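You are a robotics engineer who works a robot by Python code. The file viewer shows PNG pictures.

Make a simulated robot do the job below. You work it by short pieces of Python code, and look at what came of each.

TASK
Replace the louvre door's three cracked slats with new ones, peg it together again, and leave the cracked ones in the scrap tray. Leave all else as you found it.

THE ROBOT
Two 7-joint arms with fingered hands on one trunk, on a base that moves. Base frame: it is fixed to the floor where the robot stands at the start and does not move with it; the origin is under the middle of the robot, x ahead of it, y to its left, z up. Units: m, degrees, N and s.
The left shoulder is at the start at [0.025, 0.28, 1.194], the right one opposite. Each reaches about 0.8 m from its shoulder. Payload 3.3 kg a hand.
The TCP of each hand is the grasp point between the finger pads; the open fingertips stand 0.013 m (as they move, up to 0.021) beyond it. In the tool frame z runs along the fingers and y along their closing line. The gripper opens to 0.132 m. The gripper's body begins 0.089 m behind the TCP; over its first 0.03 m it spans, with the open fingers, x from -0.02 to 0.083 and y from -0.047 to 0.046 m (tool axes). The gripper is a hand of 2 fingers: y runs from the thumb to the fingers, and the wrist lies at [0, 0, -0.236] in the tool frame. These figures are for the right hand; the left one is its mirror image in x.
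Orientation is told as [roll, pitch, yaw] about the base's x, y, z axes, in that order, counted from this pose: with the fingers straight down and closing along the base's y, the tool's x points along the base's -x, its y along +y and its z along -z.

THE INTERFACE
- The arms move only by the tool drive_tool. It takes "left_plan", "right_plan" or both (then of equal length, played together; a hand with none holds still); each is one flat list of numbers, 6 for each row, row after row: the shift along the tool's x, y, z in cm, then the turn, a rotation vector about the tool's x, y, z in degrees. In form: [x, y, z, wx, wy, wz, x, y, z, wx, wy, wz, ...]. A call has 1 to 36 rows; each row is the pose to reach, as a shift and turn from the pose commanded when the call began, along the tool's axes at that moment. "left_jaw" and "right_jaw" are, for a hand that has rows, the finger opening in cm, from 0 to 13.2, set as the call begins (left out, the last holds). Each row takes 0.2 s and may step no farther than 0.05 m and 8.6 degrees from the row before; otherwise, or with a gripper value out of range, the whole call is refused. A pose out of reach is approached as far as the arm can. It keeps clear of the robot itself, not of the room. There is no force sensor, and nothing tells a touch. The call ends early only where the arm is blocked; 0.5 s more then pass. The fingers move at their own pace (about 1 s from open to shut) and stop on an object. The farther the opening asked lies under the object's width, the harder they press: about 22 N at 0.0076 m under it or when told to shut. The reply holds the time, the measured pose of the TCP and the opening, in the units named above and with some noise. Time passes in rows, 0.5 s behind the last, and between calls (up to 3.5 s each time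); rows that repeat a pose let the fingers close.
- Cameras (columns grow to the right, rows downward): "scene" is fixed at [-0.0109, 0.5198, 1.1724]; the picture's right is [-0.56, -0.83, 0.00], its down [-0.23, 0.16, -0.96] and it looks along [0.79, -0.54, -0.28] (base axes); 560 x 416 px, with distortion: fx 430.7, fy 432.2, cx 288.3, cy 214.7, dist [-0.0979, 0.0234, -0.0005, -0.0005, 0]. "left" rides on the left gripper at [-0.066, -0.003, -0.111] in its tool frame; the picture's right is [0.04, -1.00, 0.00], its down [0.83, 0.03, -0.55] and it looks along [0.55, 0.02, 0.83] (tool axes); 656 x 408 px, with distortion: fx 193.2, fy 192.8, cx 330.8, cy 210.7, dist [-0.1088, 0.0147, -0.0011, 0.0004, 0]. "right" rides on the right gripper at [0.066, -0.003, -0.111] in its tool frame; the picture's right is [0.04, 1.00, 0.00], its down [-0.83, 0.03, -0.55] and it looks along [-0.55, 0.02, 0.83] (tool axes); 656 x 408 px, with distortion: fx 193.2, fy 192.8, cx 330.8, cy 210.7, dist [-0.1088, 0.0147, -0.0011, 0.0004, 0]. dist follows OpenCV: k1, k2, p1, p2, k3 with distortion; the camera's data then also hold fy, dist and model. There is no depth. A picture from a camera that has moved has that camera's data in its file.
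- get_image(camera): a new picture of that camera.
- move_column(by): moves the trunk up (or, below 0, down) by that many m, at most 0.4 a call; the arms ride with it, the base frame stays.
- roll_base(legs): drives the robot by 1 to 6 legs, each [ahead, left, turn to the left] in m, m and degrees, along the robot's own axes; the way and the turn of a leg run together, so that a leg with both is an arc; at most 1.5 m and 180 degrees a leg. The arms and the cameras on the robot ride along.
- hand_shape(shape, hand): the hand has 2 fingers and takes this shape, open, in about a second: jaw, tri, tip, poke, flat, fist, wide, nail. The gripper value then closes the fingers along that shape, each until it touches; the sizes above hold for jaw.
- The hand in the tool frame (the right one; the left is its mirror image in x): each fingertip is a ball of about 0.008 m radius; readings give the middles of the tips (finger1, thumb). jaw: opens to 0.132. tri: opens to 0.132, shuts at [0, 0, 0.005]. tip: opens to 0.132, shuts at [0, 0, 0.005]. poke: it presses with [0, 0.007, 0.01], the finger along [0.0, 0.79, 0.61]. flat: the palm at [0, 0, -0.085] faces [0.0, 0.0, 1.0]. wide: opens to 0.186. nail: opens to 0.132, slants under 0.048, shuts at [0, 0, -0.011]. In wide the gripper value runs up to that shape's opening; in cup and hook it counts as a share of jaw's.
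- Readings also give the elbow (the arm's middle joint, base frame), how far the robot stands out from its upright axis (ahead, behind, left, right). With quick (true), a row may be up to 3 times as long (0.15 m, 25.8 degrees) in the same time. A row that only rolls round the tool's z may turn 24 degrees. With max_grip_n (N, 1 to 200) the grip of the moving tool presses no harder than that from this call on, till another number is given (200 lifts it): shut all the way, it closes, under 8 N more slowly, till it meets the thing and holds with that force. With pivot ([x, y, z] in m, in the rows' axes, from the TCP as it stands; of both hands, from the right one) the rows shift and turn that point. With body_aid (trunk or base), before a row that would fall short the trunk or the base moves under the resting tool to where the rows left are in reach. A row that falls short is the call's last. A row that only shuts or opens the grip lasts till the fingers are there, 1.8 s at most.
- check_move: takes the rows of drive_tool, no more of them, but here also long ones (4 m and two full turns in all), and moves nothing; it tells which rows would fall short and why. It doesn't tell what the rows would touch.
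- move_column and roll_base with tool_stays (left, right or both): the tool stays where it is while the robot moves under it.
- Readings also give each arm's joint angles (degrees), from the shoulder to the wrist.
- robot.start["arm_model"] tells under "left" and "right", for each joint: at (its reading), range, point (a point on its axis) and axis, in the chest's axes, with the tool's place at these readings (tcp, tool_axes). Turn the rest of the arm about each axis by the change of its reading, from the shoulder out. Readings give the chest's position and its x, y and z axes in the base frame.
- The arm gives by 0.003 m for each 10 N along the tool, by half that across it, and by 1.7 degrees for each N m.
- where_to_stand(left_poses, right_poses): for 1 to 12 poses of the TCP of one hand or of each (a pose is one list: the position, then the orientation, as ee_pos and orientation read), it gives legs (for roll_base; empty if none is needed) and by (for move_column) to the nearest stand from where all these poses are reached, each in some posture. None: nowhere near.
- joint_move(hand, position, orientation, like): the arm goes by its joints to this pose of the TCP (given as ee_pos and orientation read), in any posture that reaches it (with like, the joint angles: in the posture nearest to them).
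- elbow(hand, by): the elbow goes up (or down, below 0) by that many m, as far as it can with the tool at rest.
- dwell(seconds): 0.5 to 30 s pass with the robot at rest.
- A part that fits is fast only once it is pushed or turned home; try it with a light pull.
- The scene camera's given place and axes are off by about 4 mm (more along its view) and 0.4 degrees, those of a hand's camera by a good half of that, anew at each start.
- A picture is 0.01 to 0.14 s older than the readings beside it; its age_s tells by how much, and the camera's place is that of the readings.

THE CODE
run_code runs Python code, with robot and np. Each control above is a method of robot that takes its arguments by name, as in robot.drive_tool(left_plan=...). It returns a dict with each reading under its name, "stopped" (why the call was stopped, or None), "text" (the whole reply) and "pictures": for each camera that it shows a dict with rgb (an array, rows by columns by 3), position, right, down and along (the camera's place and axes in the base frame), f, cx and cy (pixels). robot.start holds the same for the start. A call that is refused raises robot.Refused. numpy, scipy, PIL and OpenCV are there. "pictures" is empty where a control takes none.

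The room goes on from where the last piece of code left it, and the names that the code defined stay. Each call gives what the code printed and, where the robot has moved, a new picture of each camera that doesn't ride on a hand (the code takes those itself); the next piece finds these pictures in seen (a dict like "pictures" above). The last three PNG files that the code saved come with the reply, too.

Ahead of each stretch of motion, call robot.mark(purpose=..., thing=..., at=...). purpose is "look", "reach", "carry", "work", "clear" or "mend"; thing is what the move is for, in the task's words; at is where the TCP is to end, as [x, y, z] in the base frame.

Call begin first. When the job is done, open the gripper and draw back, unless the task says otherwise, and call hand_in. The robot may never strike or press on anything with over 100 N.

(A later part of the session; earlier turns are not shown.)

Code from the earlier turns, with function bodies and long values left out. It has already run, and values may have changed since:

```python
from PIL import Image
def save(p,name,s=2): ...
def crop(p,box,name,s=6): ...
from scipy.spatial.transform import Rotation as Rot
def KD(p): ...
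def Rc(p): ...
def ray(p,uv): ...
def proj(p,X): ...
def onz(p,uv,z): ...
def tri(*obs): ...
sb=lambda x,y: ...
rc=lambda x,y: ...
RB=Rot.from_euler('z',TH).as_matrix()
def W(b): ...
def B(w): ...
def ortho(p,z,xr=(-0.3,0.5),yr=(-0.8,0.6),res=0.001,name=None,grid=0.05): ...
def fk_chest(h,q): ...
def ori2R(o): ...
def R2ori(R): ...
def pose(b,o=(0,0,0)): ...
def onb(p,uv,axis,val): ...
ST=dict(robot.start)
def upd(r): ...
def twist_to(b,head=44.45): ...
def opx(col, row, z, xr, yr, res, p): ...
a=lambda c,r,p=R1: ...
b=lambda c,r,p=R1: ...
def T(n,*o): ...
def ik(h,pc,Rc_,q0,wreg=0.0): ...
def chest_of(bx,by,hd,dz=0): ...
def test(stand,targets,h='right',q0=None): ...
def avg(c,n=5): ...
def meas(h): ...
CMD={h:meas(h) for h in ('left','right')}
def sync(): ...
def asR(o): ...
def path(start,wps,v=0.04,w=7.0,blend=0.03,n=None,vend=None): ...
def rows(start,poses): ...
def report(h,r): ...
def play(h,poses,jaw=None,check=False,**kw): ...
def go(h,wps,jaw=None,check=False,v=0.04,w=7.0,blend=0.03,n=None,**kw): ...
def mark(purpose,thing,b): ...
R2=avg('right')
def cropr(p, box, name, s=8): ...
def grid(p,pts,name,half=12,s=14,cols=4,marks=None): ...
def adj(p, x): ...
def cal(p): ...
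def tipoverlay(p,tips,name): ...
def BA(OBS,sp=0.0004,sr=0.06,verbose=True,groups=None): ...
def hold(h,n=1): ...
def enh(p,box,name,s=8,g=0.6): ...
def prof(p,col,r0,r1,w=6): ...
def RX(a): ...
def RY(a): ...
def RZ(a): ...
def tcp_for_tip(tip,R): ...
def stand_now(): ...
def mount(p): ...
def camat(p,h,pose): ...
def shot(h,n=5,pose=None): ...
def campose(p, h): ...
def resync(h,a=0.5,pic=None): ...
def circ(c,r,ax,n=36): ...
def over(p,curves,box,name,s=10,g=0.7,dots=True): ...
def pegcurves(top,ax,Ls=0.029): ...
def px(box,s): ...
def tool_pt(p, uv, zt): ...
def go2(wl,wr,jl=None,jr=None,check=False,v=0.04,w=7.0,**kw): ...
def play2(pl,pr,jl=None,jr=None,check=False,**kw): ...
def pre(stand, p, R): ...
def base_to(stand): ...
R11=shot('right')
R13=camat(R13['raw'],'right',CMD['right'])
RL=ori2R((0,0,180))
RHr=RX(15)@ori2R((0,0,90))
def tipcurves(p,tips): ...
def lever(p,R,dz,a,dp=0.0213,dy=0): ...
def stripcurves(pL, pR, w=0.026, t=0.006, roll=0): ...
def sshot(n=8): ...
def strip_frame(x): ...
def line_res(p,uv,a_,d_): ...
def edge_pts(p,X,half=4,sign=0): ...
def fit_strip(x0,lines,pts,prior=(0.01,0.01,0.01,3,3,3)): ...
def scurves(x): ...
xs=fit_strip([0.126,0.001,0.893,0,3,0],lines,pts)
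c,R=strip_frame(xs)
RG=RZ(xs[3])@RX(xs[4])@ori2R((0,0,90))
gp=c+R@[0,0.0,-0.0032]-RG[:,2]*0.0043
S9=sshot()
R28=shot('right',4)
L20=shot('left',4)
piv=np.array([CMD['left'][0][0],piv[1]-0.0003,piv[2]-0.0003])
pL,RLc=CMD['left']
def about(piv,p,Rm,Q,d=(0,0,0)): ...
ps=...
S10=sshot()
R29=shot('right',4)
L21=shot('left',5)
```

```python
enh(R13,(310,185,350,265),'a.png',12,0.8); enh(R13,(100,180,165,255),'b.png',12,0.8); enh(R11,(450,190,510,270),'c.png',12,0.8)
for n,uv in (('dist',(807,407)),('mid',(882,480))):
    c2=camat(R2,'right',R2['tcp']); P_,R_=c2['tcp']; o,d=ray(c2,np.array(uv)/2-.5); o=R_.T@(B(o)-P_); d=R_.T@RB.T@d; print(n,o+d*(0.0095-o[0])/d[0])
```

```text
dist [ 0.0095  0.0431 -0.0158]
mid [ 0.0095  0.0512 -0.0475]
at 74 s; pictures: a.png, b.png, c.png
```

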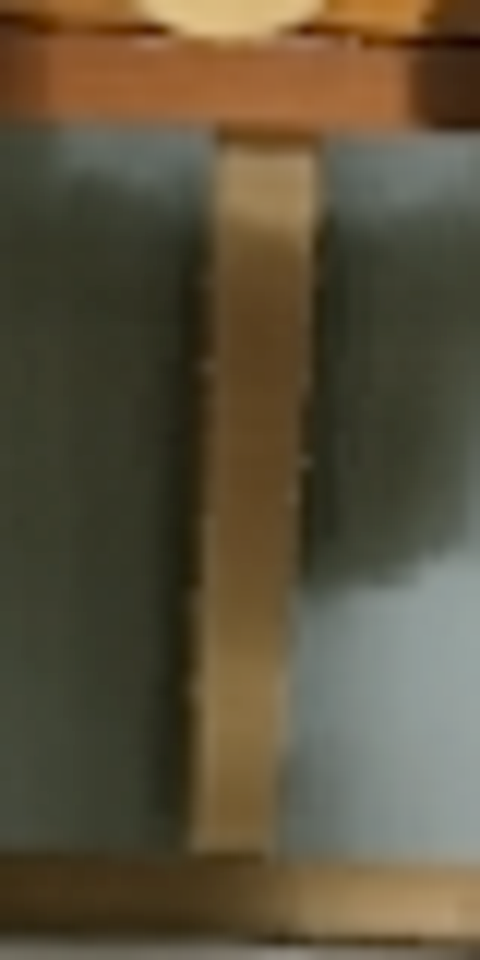

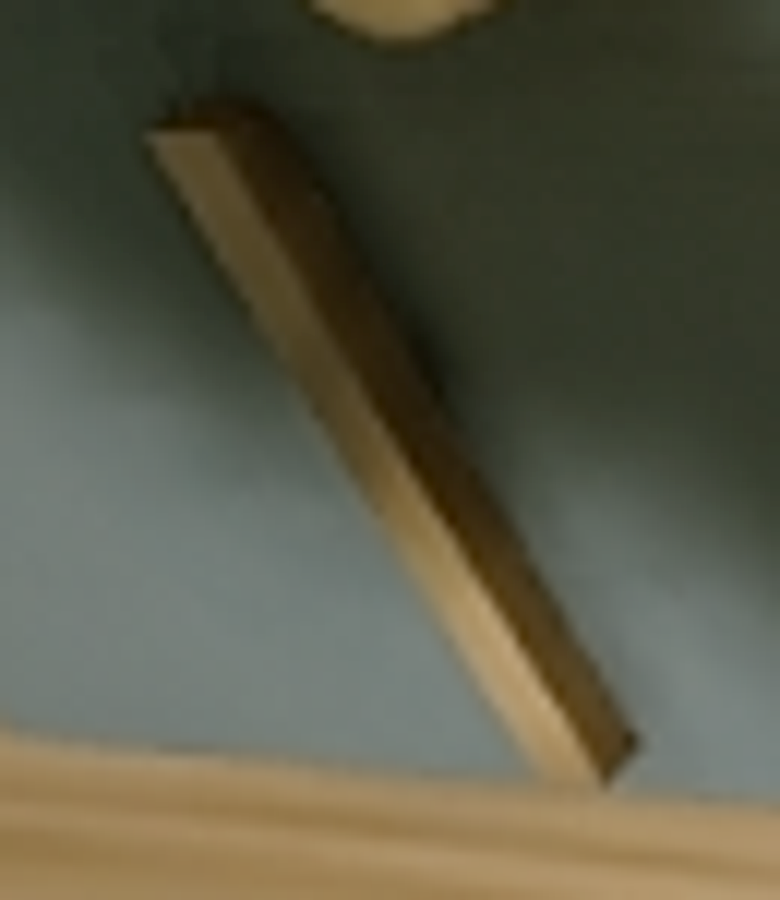

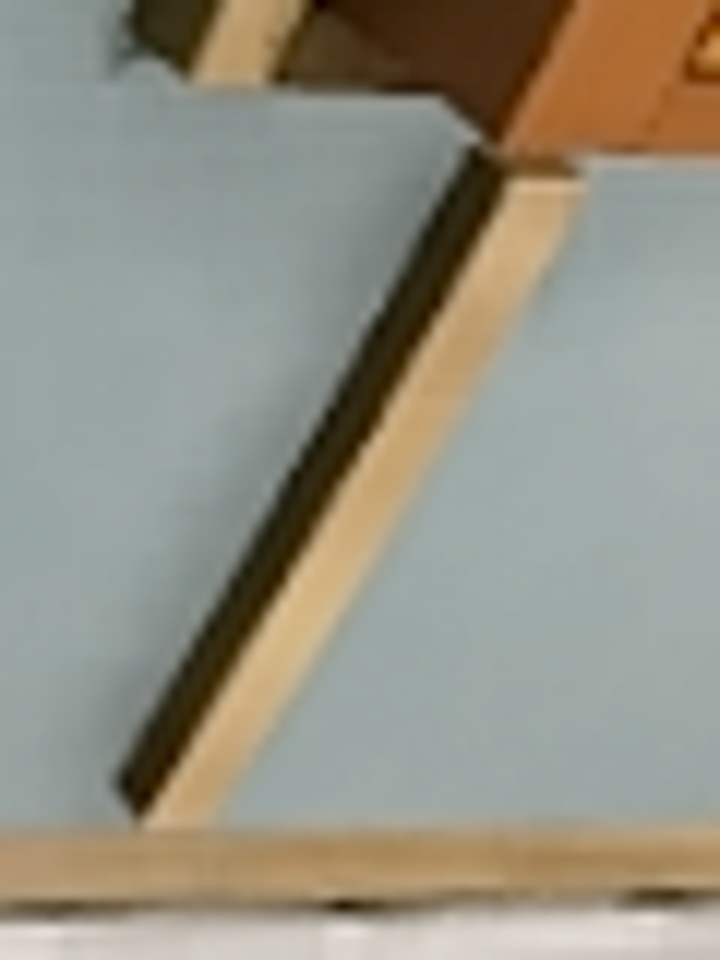

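```python
ea=px((310,185),12); eb=px((100,180),12); ec=px((450,190),12)
T('rest1 far right',(R13,ea(193,852)),(R11,ec(143,826)))
T('rest1 near right',(R13,ea(218,140)),(R11,ec(510,178)))
T('rest2 near',(R13,eb(148,130)),(R11,(513/2-.5,389/2-.5)))
for z in (0.833,0.835,0.837): print(z,onb(R13,eb(148,130),2,z),onb(R13,eb(603,785),2,z))
t=onb(R13,eb(603,785),2,0.835); print('foot',onb(R13,eb(640,745),1,t[1]))
t=onb(R11,ec(143,826),2,0.835); print('foot',t,onb(R11,ec(116,785),1,t[1]))
RS=ori2R((0,0,90))
for x,y in ((0.24,-0.31),(0.235,-0.31),(0.23,-0.30),(0.225,-0.32)):
    r=robot.check_move(right_plan=rows(CMD['right'],[(np.array([0.127,-0.1,0.92]),RS),(np.array([x,y,0.90]),RS),(np.array([x,y,0.842]),RS)])); print(x,y,r['text'][:300])
```

```text
rest1 far right [ 0.2578 -0.1973  0.8412] [[-0.0, 0.5], [-0.0, -0.5]]
rest1 near right [ 0.1631 -0.1973  0.8406] [[-0.0, 1.1], [0.1, -1.1]]
rest2 near [ 0.1634 -0.4792  0.8382] [[0.0, 0.4], [0.0, -0.4]]
0.833 [ 0.1657 -0.4864  0.833 ] [ 0.2636 -0.4776  0.833 ]
0.835 [ 0.1646 -0.4835  0.835 ] [ 0.2614 -0.4748  0.835 ]
0.837 [ 0.1635 -0.4806  0.837 ] [ 0.2593 -0.472   0.837 ]
foot [ 0.2611 -0.4748  0.8276]
foot [ 0.2655 -0.1901  0.835 ] [ 0.2653 -0.1901  0.8279]
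0.24 -0.31 right hand would fall short: row 2, 3 (row 2: joint 3 at its end (1 is at the shoulder); short by 0.014 m and 1.0 degrees; another posture of the arm reaches the last pose; with body_aid the robot looks for a place from which the rows are in reach)
right fingertips at the last pose, as now bent (bas
0.235 -0.31 right hand would fall short: row 2, 3 (row 2: joint 3 at its end (1 is at the shoulder); short by 0.011 m and 0.0 degrees; another posture of the arm reaches the last pose; with body_aid the robot looks for a place from which the rows are in reach)
right fingertips at the last pose, as now bent (bas
0.23 -0.3 every row is in reach
right fingertips at the last pose, as now bent (base frame): [[1.086, 0.095, 0.838], [1.112, 0.121, 0.839]]
0.225 -0.32 every row is in reach
right fingertips at the last pose, as now bent (base frame): [[1.096, 0.077, 0.838], [1.123, 0.103, 0.839]]
at 74 s; pictures: scene
```

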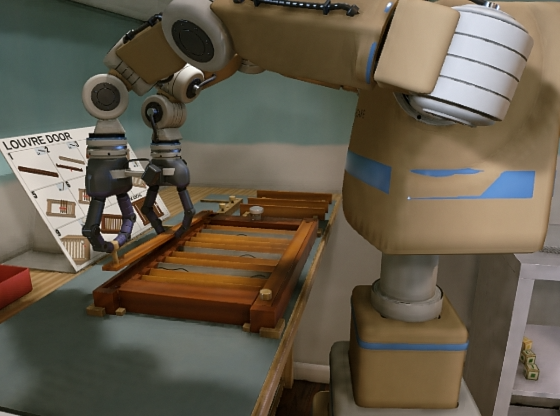

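```python
print('sheet corner',onb(R11,(738/2-.5,532/2-.5),2,0.83))
_play=play
def play(h,poses,jaw=None,check=False,**kw):
    r=_play(h,poses,jaw,check,**kw)
    if not check:
        for ln in r['text'].split('\n'):
            if 'reach' in ln or 'short' in ln or 'block' in ln: print('!!',ln)
    return r
_play2=play2
def play2(pl,pr,jl=None,jr=None,check=False,**kw):
    r=_play2(pl,pr,jl,jr,check,**kw)
    if not check:
        for ln in r['text'].split('\n'):
            if 'reach' in ln or 'short' in ln or 'block' in ln: print('!!',ln)
    return r
resync('left',1.0); resync('left',0.5,L21['raw']); print(CMD['left'][0])
CMD['right']=(CMD['right'][0]+[-0.0005,0,0],RZ(-0.3)@CMD['right'][1])
pL,RLc=CMD['left']; pR,RRc=CMD['right']
pl_=[(pL+[0,0.12*dz,dz],RX(a)@RLc) for dz,a in ((0.002,0),(0.005,0),(0.009,-0.5),(0.012,-1.0))]
pr_=[(pR,RX(a)@RRc) for a in (-0.5,-1.5,-2.6,-3.3)]
play2(pl_,pr_,check=True)
play2(pl_,pr_)
S11=sshot(); R30=shot('right',4); L22=shot('left',5); print(ST['right_grip_width'],campose(L22['raw'],'left')[0]-CMD['left'][0])
x2=np.array([0.127,0.0,0.8926,1.1,0,0])
over(S11,scurves(x2),(80,200,240,315),'a.png',s=9,g=0.8); over(L22,[],(270,130,410,240),'b.png',s=8); over(R30,scurves(x2),(250,0,430,345),'c.png',s=3)
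```

```text
sheet corner [ 0.2875 -0.332   0.83  ]
[0.1234 0.1999 0.9244]
check: every row is in reach
left fingertips at the last pose, as now bent (base frame): [[0.678, 0.383, 0.943], [0.661, 0.4, 0.943]]
right fingertips at the last pose, as now bent (base frame): [[0.803, 0.237, 0.889], [0.829, 0.264, 0.89]]
t=75.3 left tcp [0.122  0.2001 0.935 ] ori [  -3.2    0.  -179.8] err mm [-1.4 -1.2 -1.4] deg [-0.1 -0.  -0.1] grip 0.0037 q [109.7, -15.1, -131.5, 45.5, -70.3, 42.2, 53.2] chest z 1.1917  
t=75.3 right tcp [0.1268 0.0009 0.8937] ori [ 0.   0.1 90.9] err mm [-0.1  0.8  0. ] deg [-0.1 -0.   0.1] grip 0.0231 q [109.4, -4.0, -127.5, 66.9, -60.0, 30.8, -9.6] chest z 1.1917  
0.0231 [-0.0013  0.0006 -0.0025]
at 75 s; pictures: scene, a.png, b.png, c.png
```

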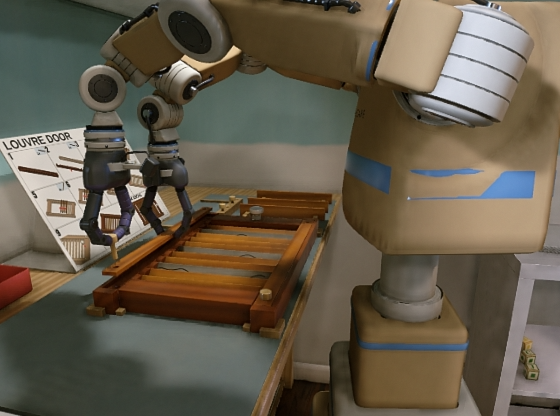

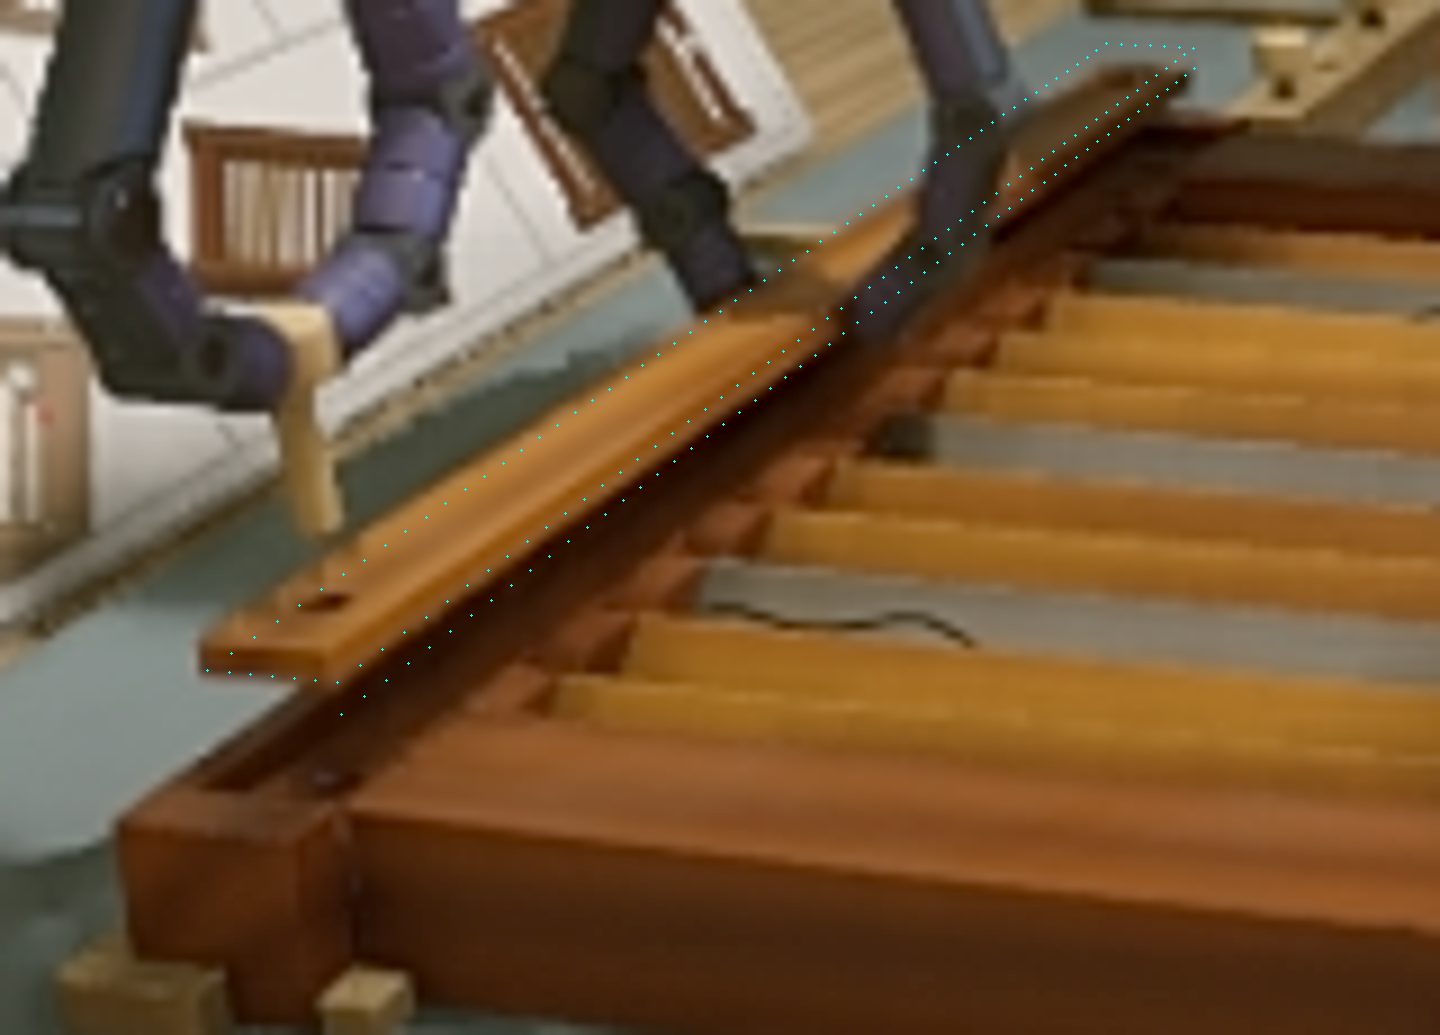

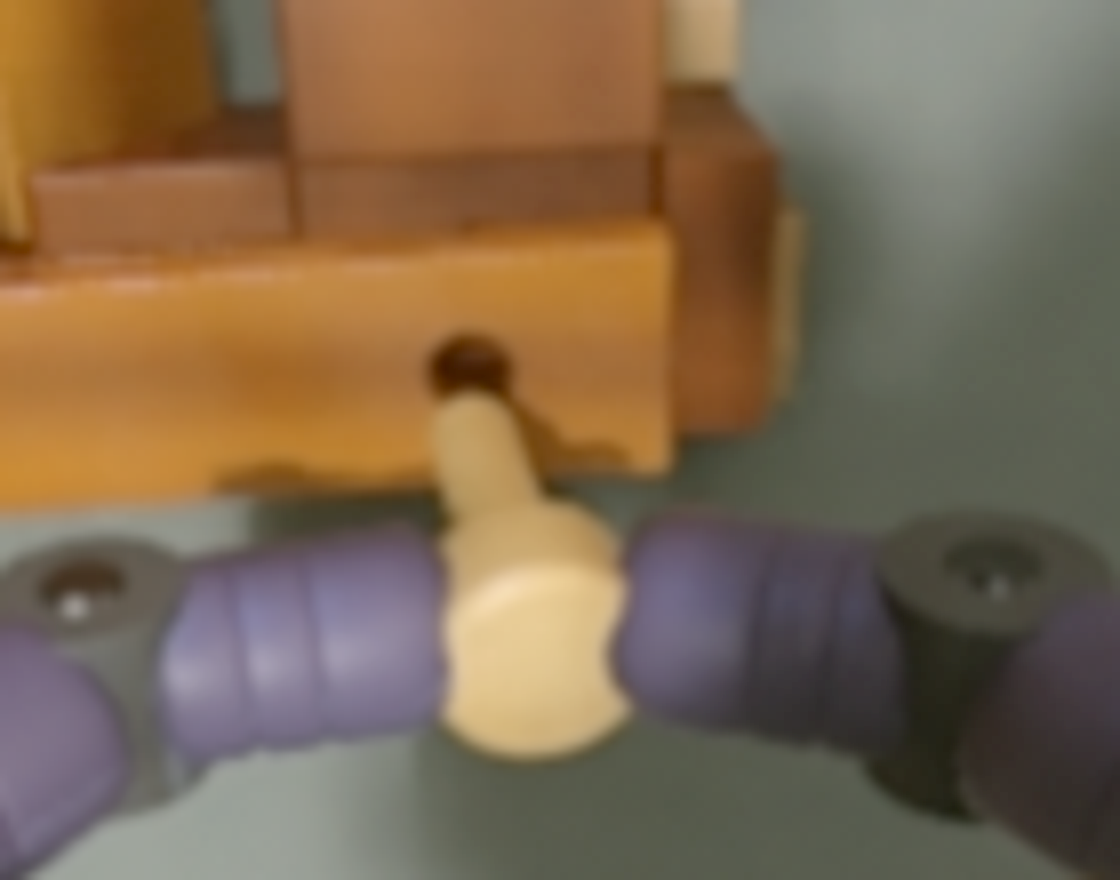

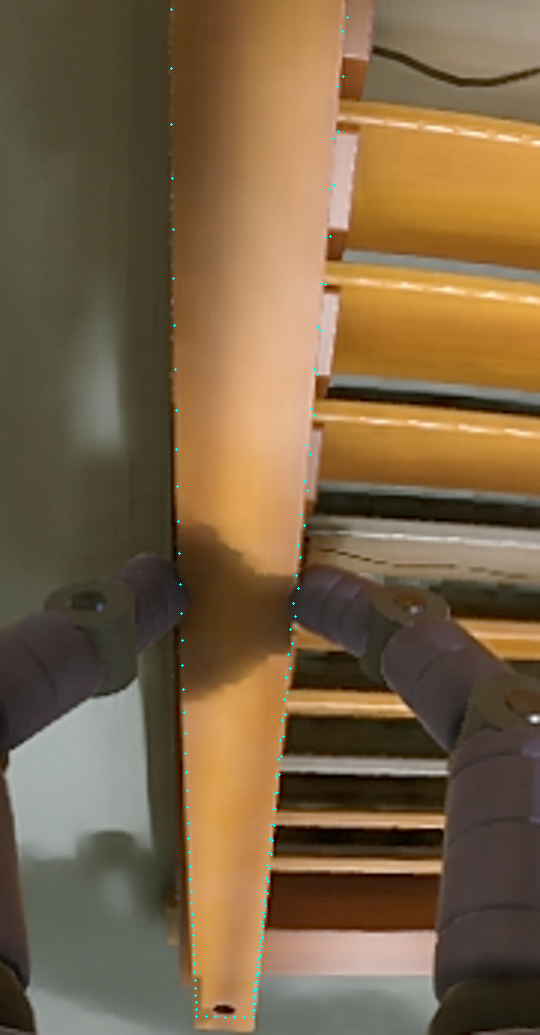

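```python
Rlev=RX(-1.2)@ori2R((0,0,90))
wr=[([0.128,-0.05,0.895],RZ(0.5)@Rlev),([0.20,-0.22,0.905],RY(-3)@Rlev),([0.238,-0.315,0.895],RY(-5)@Rlev),([0.238,-0.315,0.862],RY(-5)@Rlev)]
go('right',wr+[([0.238,-0.315,0.845],RY(-5)@Rlev)],check=True,v=0.03)
mark('carry','far strip to the rests',[0.238,-0.315,0.846])
go('right',wr,v=0.03)
S12=sshot(); R31=shot('right',4); L23=shot('left',6)
x2=np.array([0.2384,-0.315,0.861,0,0,0])
over(S12,scurves(x2),(140,175,260,250),'a.png',s=10,g=0.8); over(R31,scurves(x2),(0,0,656,408),'c.png',s=2); over(L23,[circ([0.1222,0.2022,0.8645],0.0045,[0,0,1],20)],(290,140,380,230),'b.png',s=12)
```

```text
check: every row is in reach
right fingertips at the last pose, as now bent (base frame): [[1.104, 0.092, 0.839], [1.13, 0.118, 0.843]]
t=79.1 right tcp [ 0.2404 -0.3147  0.8609] ori [-5.1  1.3 90.2] err mm [ 2.4  0.3 -1.1] deg [-0.1 -0.1  0.3] grip 0.0231 q [98.7, 26.1, -131.2, 41.0, -63.2, 28.6, -60.7] chest z 1.1942
at 79 s; pictures: scene, a.png, c.png, b.png
```

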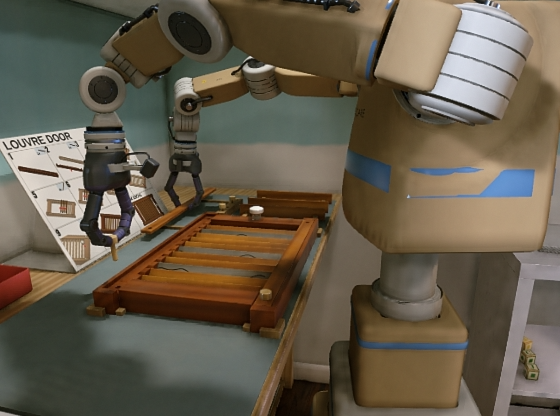

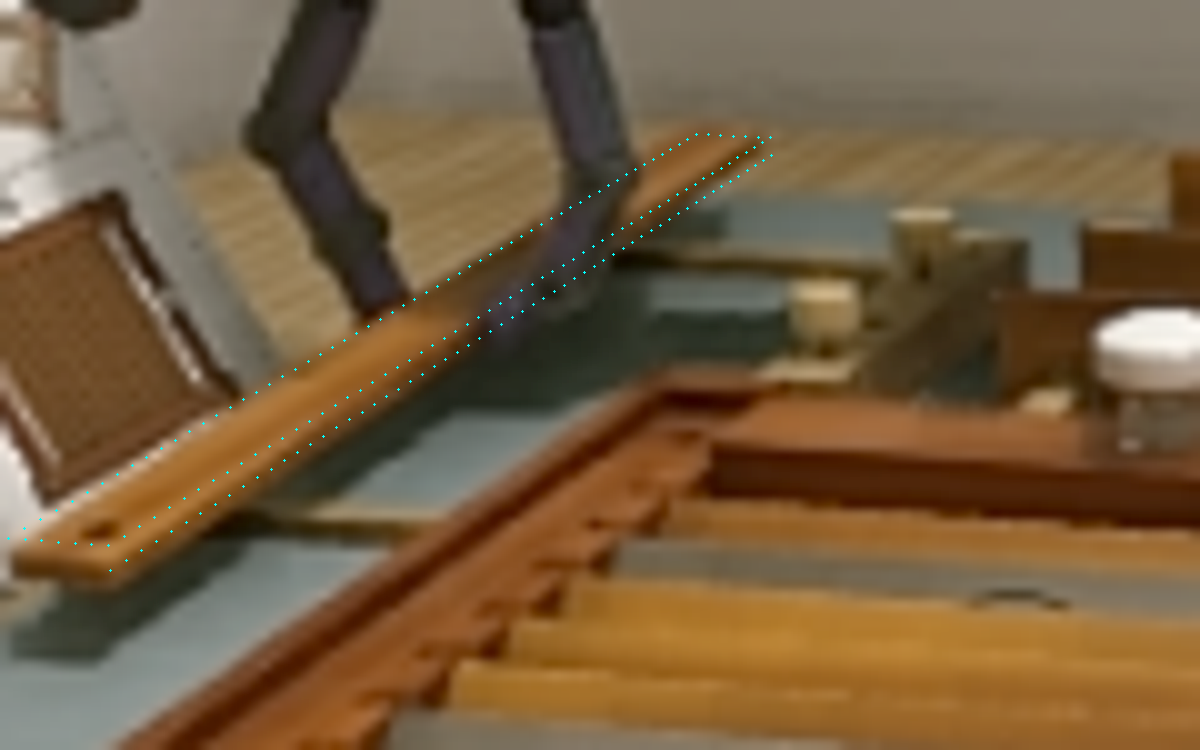

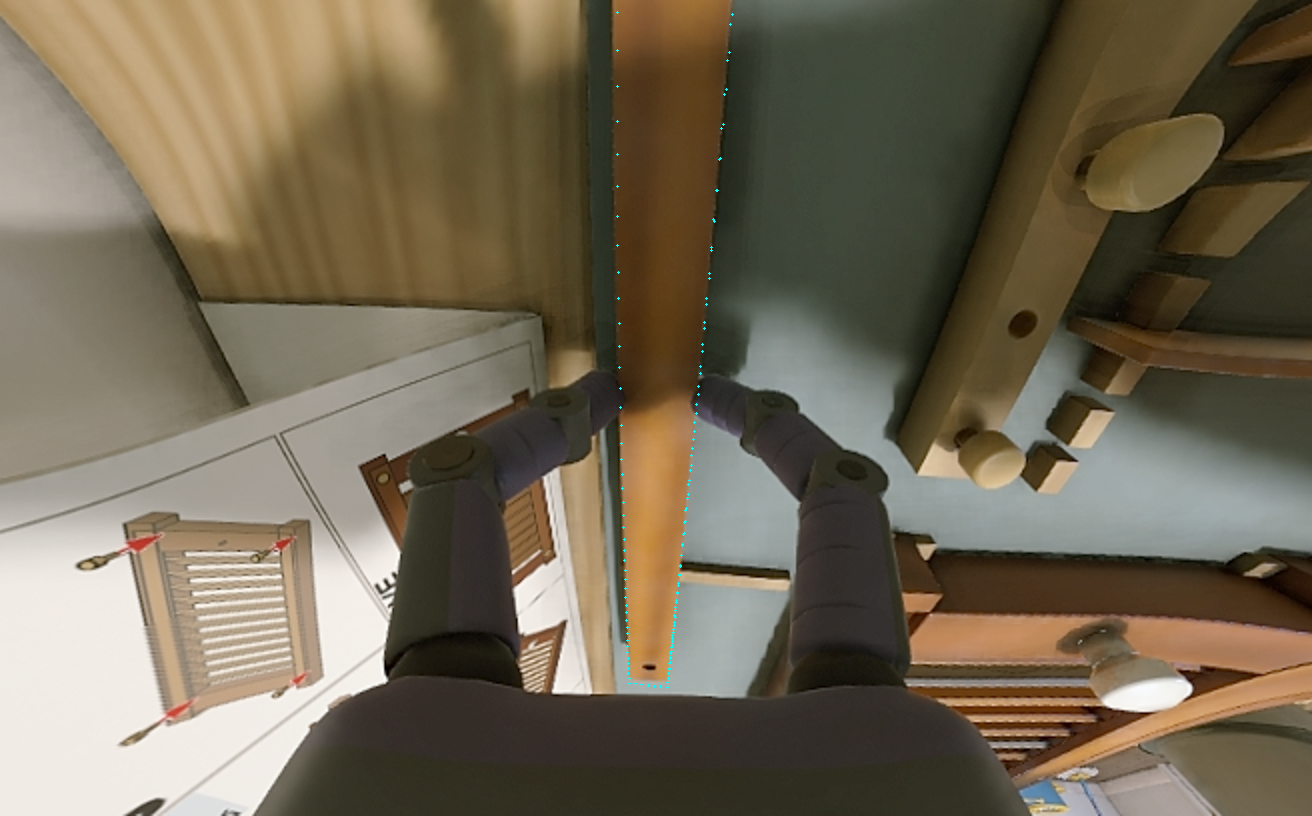

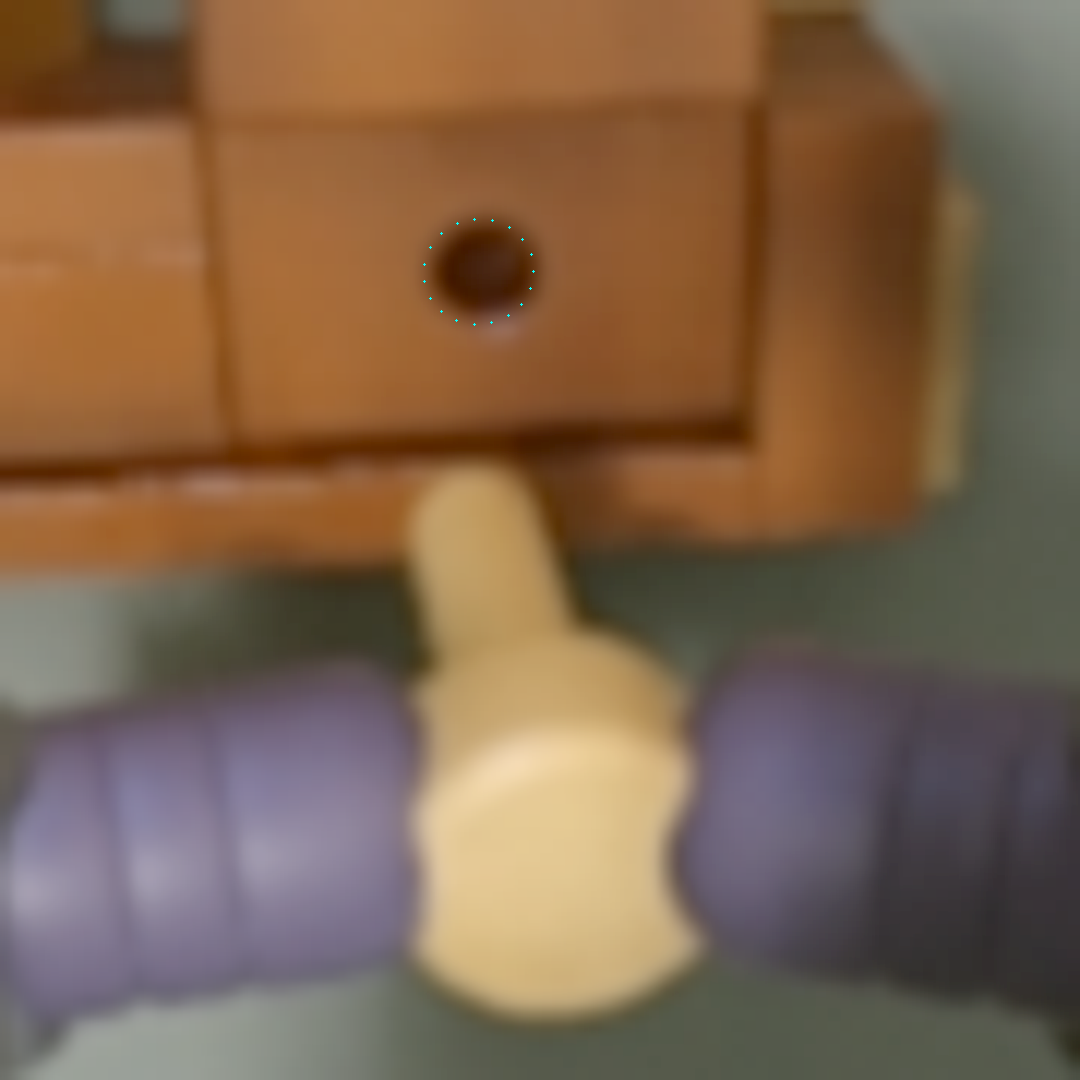

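```python
CMD['left']=(CMD['left'][0]+[-0.0008,0,-0.0015],CMD['left'][1]); L23=camat(L23['raw'],'left',CMD['left'])
e=px((290,140),12)
def fit_peg(p,uv_top,uv_tip,ztop,L=0.0415):
    t=tool_pt(p,uv_top,ztop)
    z=ztop+L
    for i in range(5): b_=tool_pt(p,uv_tip,z); z=ztop+np.sqrt(L*L-np.sum((b_-t)[:2]**2))
    return t,b_
t_,b_=fit_peg(L23,e(557,875),e(470,508),-0.0119); P_,R_=CMD['left']; print(t_,b_,P_+R_@t_,P_+R_@b_,R_@(b_-t_)/0.0415)
Hc=onb(L23,e(484,270),2,0.8645); print('hole',Hc)
over(S12,pegcurves(P_+R_@t_,R_@(b_-t_)),(90,215,140,275),'a.png',s=14); over(L23,pegcurves(P_+R_@t_,R_@(b_-t_)),(290,140,380,230),'b.png',s=10)
pR,RRc=CMD['right']
play('right',[(np.array([0.238,-0.315,z]),RX(0.5)@RRc) for z in (0.855,0.850,0.8475,0.8467)])
mark('clear','far strip',[0.23,-0.315,0.89])
play('right',hold('right',1),jaw=3.6)
R32=shot('right',3); over(R32,[],(200,100,460,350),'c.png',s=4)
```

```text
[ 0.0022 -0.0012 -0.0119] [0.0002 0.0036 0.0293] [0.1248 0.2018 0.9468] [0.1229 0.1994 0.9054] [-0.0467 -0.0585 -0.9972]
hole [0.1207 0.2026 0.8645]
t=80.2 right tcp [ 0.2388 -0.3142  0.849 ] ori [-4.9  0.7 90.1] err mm [0.8 0.8 2.3] deg [-0.   0.1  0.3] grip 0.023 q [96.5, 25.6, -131.7, 38.9, -61.5, 29.7, -60.9] chest z 1.1942  
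t=81.2 right tcp [ 0.2392 -0.3138  0.8486] ori [-4.9  0.7 90.1] err mm [1.2 1.2 1.9] deg [-0.   0.1  0.3] grip 0.0366 q [96.5, 25.6, -131.5, 39.0, -61.5, 29.5, -60.8] chest z 1.1942
at 81 s; pictures: scene, a.png, b.png, c.png
```

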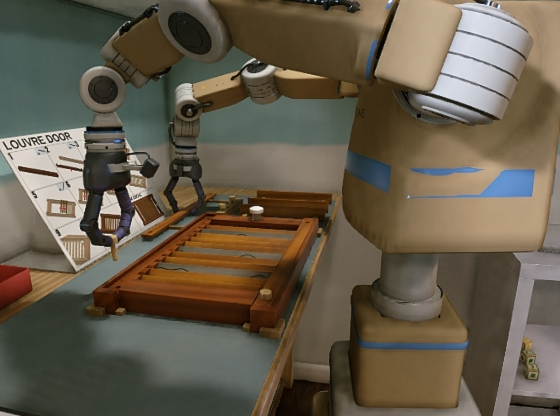

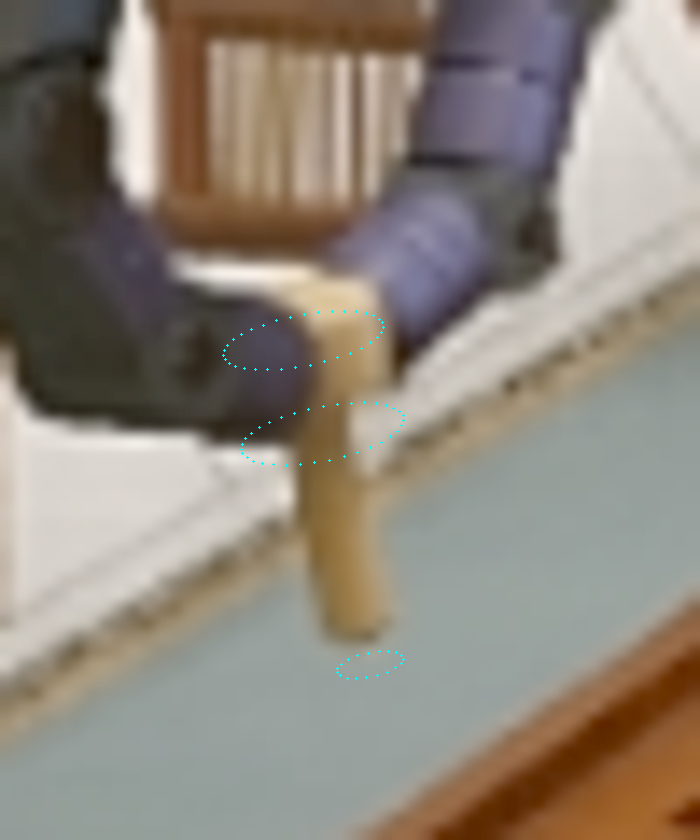

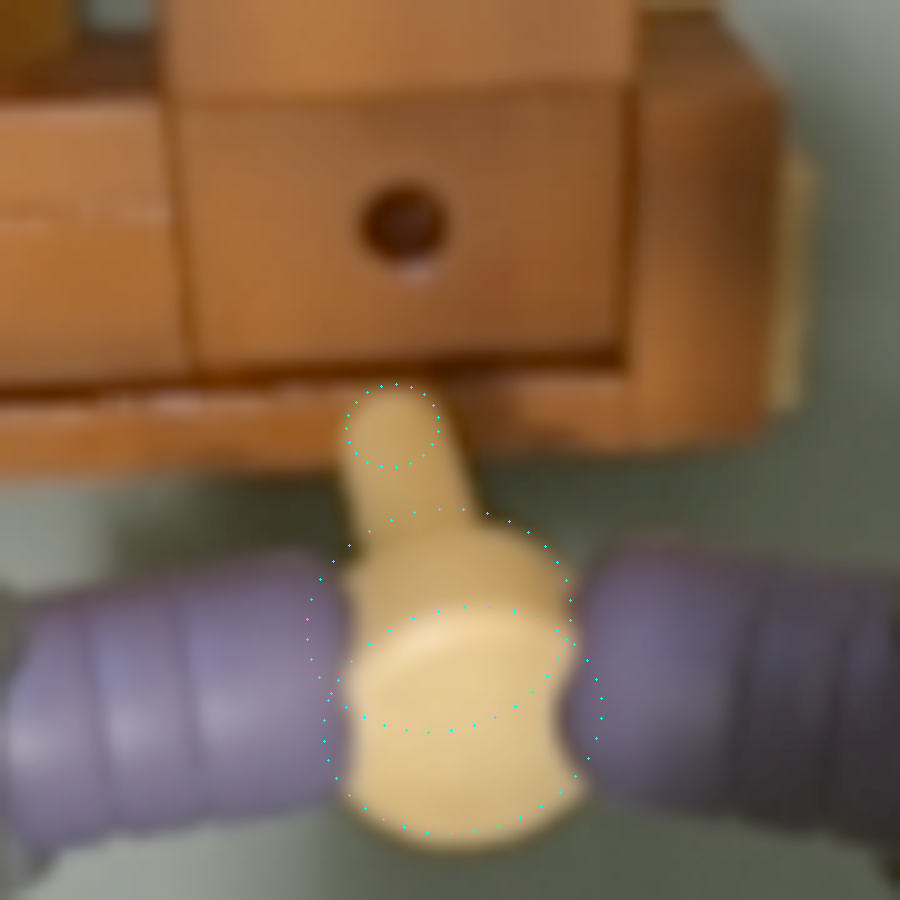

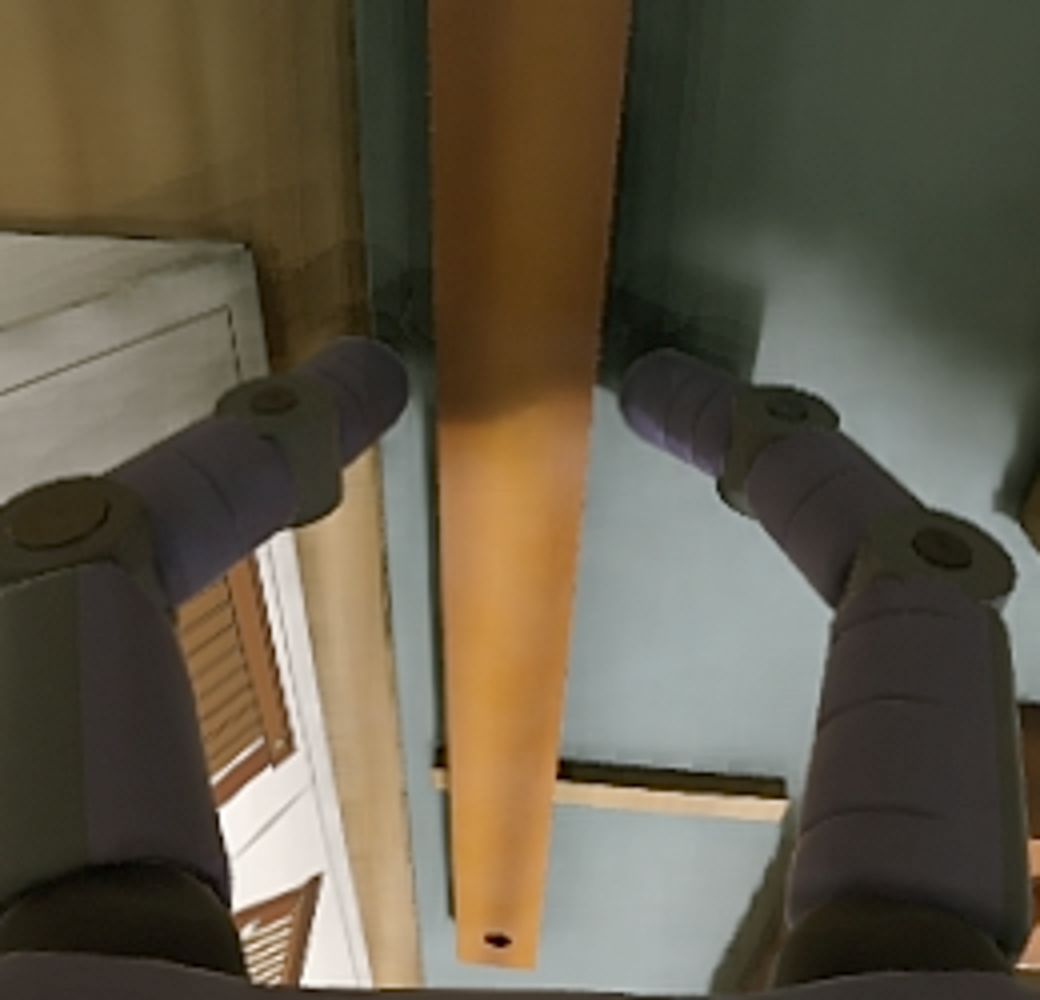

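```python
es=px((90,215),14)
tipB=T('tip',(S12,es(352,628)),(L23,e(470,508)))
t_,b_=fit_peg(L23,e(557,875),e(470,508),-0.0155); P_,R_=CMD['left']; ax=R_@(b_-t_)/0.0415; print(t_,b_,P_+R_@b_,ax)
Q=Rot.align_vectors([[0,0,-1]],[ax])[0].as_matrix(); Rv=Q@R_; print(R2ori(Rv))
tgL=Hc-Rv@b_
wl=[(tgL+[0,0,0.014],Rv)]; wr=[(CMD['right'][0]+[-0.004,0,0.045],None)]
r=go2(wl,wr,check=True)
mark('carry','peg (far left) to its hole',tgL-[0,0,0.012])
```

```text
tip [0.1224 0.1999 0.9102] [[1.1, 0.3], [1.0, 2.0]]
[-0.0003 -0.0011 -0.0155] [-0.0014  0.0035  0.0257] [0.1212 0.1993 0.909 ] [-0.0279 -0.0552 -0.9981]
[  -6.4528    1.5935 -179.6802]
check: every row is in reach
left fingertips at the last pose, as now bent (base frame): [[0.677, 0.382, 0.911], [0.659, 0.4, 0.915]]
right fingertips at the last pose, as now bent (base frame): [[1.095, 0.084, 0.885], [1.133, 0.121, 0.89]]
at 81 s; pictures: scene
```

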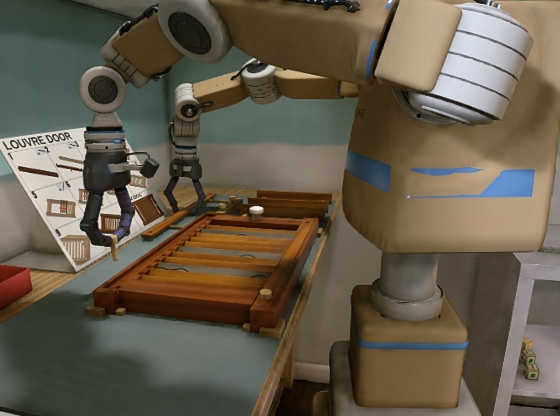

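```python
Rv=RY(-1.0)@RX(5.0)@ori2R((0,0,180.3)); print(R2ori(Rv),Rv@(b_-t_)/0.0415)
Rv=Rot.from_rotvec(0.65*Rot.from_matrix(Q).as_rotvec()).as_matrix()@R_; print(R2ori(Rv))
tgL=Hc-Rv@b_
go2([(tgL+[0,0,0.014],Rv)],wr,v=0.015)
L24=shot('left',6); S13=sshot(); print(campose(L24['raw'],'left')[0]-CMD['left'][0]); P_,R_=CMD['left']
over(L24,[circ(Hc,0.0045,[0,0,1],20),circ(P_+R_@b_,0.0037,[0,0,1],20)],(300,150,370,220),'b.png',s=14)
over(S13,[circ(P_+R_@b_,0.0037,[0,0,1],20),circ(Hc,0.0045,[0,0,1],20)],(90,235,140,295),'a.png',s=14)
```

```text
[  -4.9947    1.0261 -179.7011] [-0.0098 -0.0255 -0.9996]
[  -5.3475    1.0265 -179.6549]
t=82.8 left tcp [0.1229 0.2029 0.9023] ori [  -5.3    1.2 -179.8] err mm [ 1.3 -0.9 -2.2] deg [-0.  -0.2 -0.2] grip 0.0032 q [105.6, -15.0, -130.6, 47.0, -68.8, 35.4, 55.6] chest z 1.1942  
t=82.8 right tcp [ 0.2362 -0.3152  0.8942] ori [-4.9  0.7 90.1] err mm [ 2.2 -0.2  2.5] deg [-0.   0.1  0.3] grip 0.0364 q [103.2, 27.8, -130.3, 44.6, -66.9, 28.6, -61.4] chest z 1.1942  
[ 0.0002 -0.0022 -0.0031]
at 83 s; pictures: scene, b.png, a.png
```

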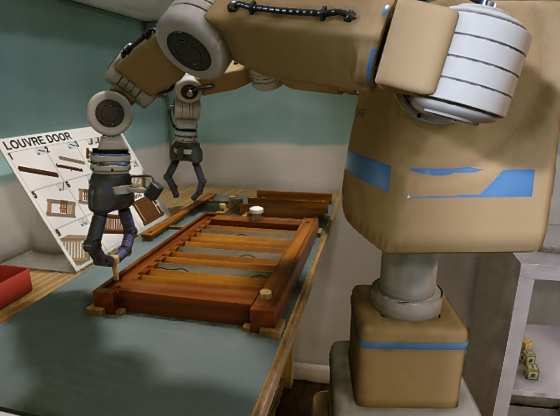

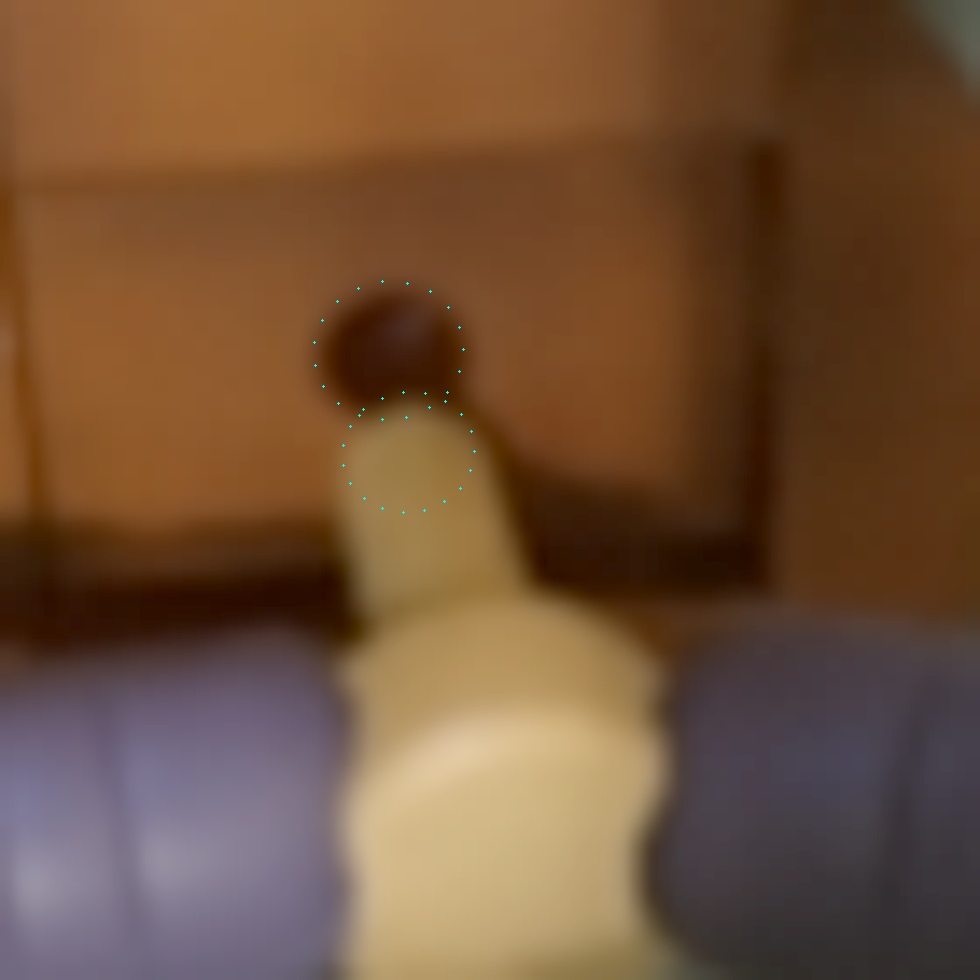

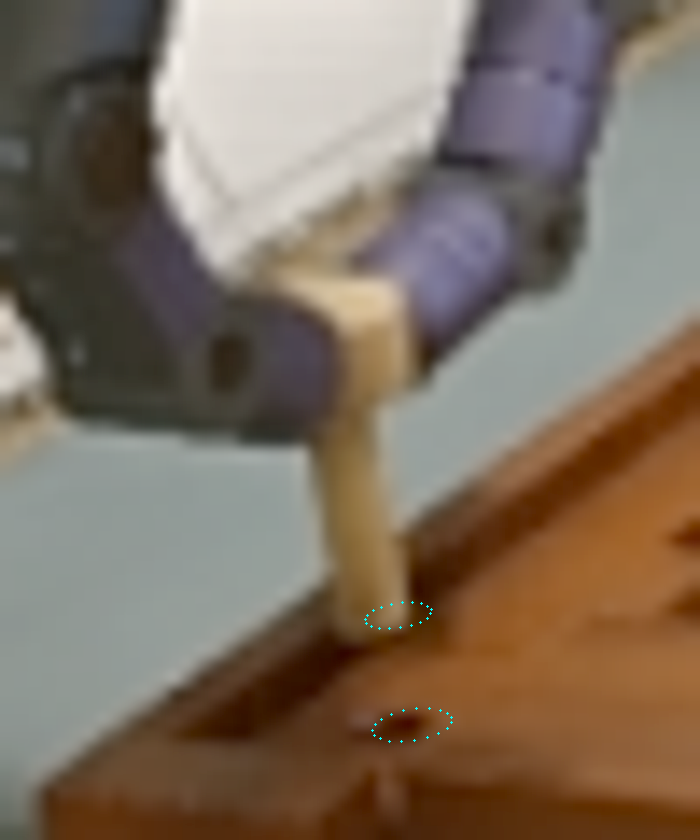

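```python
p0,Rv=CMD['left']; p0=p0+[-0.0008,0.0001,0]
play('left',[(p0+[0,0,dz],Rv) for dz in (-0.005,-0.009,-0.012,-0.015,-0.019,-0.023,-0.026)])
S14=sshot(6); L25=shot('left',3); print(campose(L25['raw'],'left')[0]-CMD['left'][0])
Image.fromarray(np.hstack([over(S14,[],(90,250,140,310),None,s=12),over(L25,[],(300,160,370,232),None,s=10)])).save('a.png')
```

```text
t=84.6 left tcp [0.1219 0.2031 0.8782] ori [  -5.4    1.2 -179.8] err mm [ 1.  -0.8 -0.3] deg [ 0.1 -0.2 -0.2] grip 0.0034 q [102.5, -14.9, -130.9, 46.5, -67.2, 32.8, 56.2] chest z 1.1938  
[-0.0009 -0.0004 -0.0007]
at 85 s; pictures: scene, a.png
```

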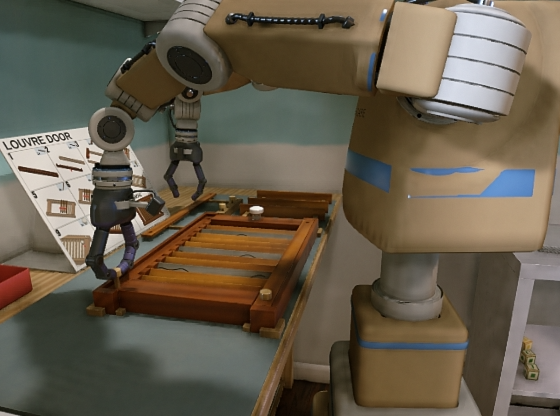

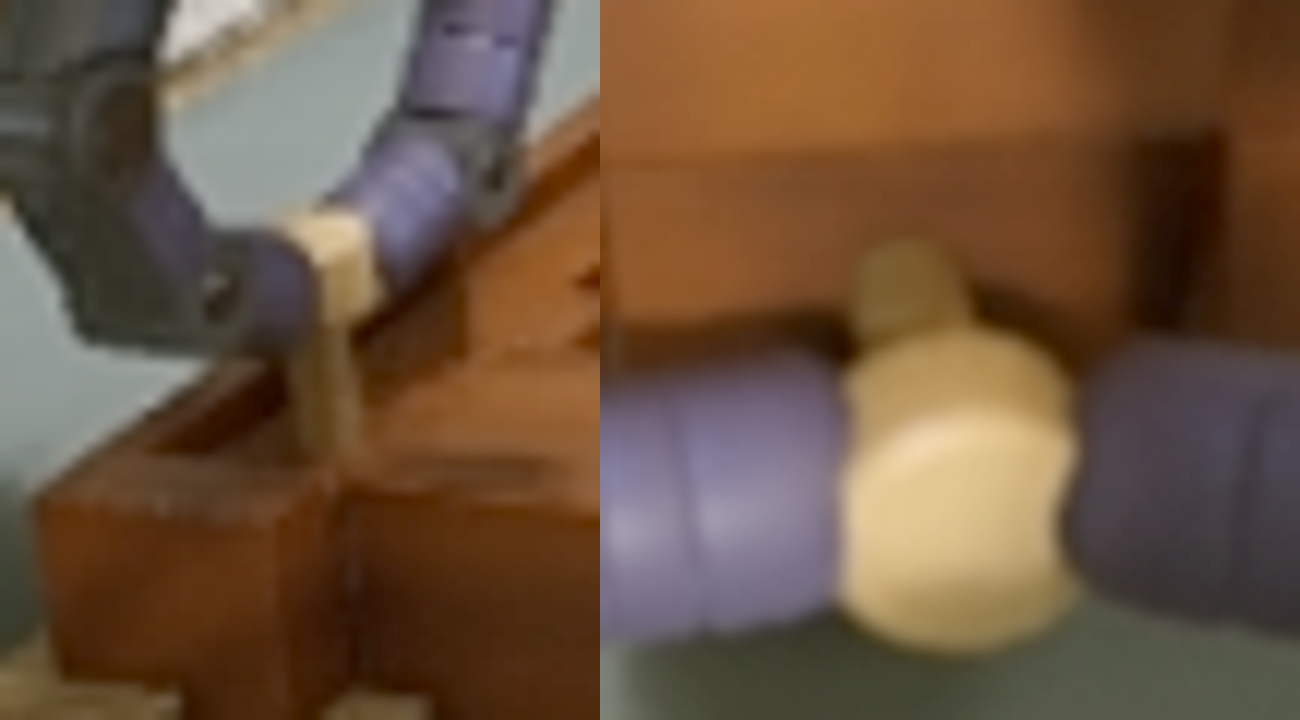

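```python
mark('clear','peg (far left)',CMD['left'][0]+[0,0,0.04])
play('left',hold('left',1),jaw=2.9)
CMD['left']=(CMD['left'][0]+[0,-0.0008,-0.0015],CMD['left'][1])
CMD['right']=(CMD['right'][0]+[0.0012,0.0,0.0012],RZ(0.25)@CMD['right'][1])
hpN=tcp_for_tip([-0.1275,0.015,0.8815],RHr)
wl=[(CMD['left'][0]+[0,0,0.04],None),([-0.10,0.2024,0.915],RL),([-0.1271,0.2024,0.90],RL)]
wr=[([0.19,-0.28,0.935],None),([-0.05,-0.03,0.94],RX(10)@ori2R((0,0,90))),(hpN+[0,0,0.012],RHr)]
go2(wl+[([-0.1271,0.2024,0.866],RL),([-0.1271,0.2024,0.92],RX(-8)@RL),([-0.1271,0.2024,0.935],RX(6)@RL)],wr+[(hpN,RHr),([-0.128,0.002,0.895],RX(3)@RS)],check=True)
S15=sshot(6); over(S15,[],(90,250,140,310),'a.png',s=12)
```

```text
t=86.6 left tcp [0.1213 0.2036 0.8771] ori [  -5.3    1.2 -179.8] err mm [ 0.4 -0.2 -1.4] deg [-0.  -0.2 -0.1] grip 0.0303 q [102.5, -14.3, -130.4, 47.4, -67.2, 32.1, 56.5] chest z 1.1927  
check: every row is in reach
left fingertips at the last pose, as now bent (base frame): [[0.507, 0.201, 0.943], [0.476, 0.233, 0.947]]
right fingertips at the last pose, as now bent (base frame): [[0.613, 0.055, 0.889], [0.651, 0.093, 0.889]]
at 87 s; pictures: scene, a.png
```

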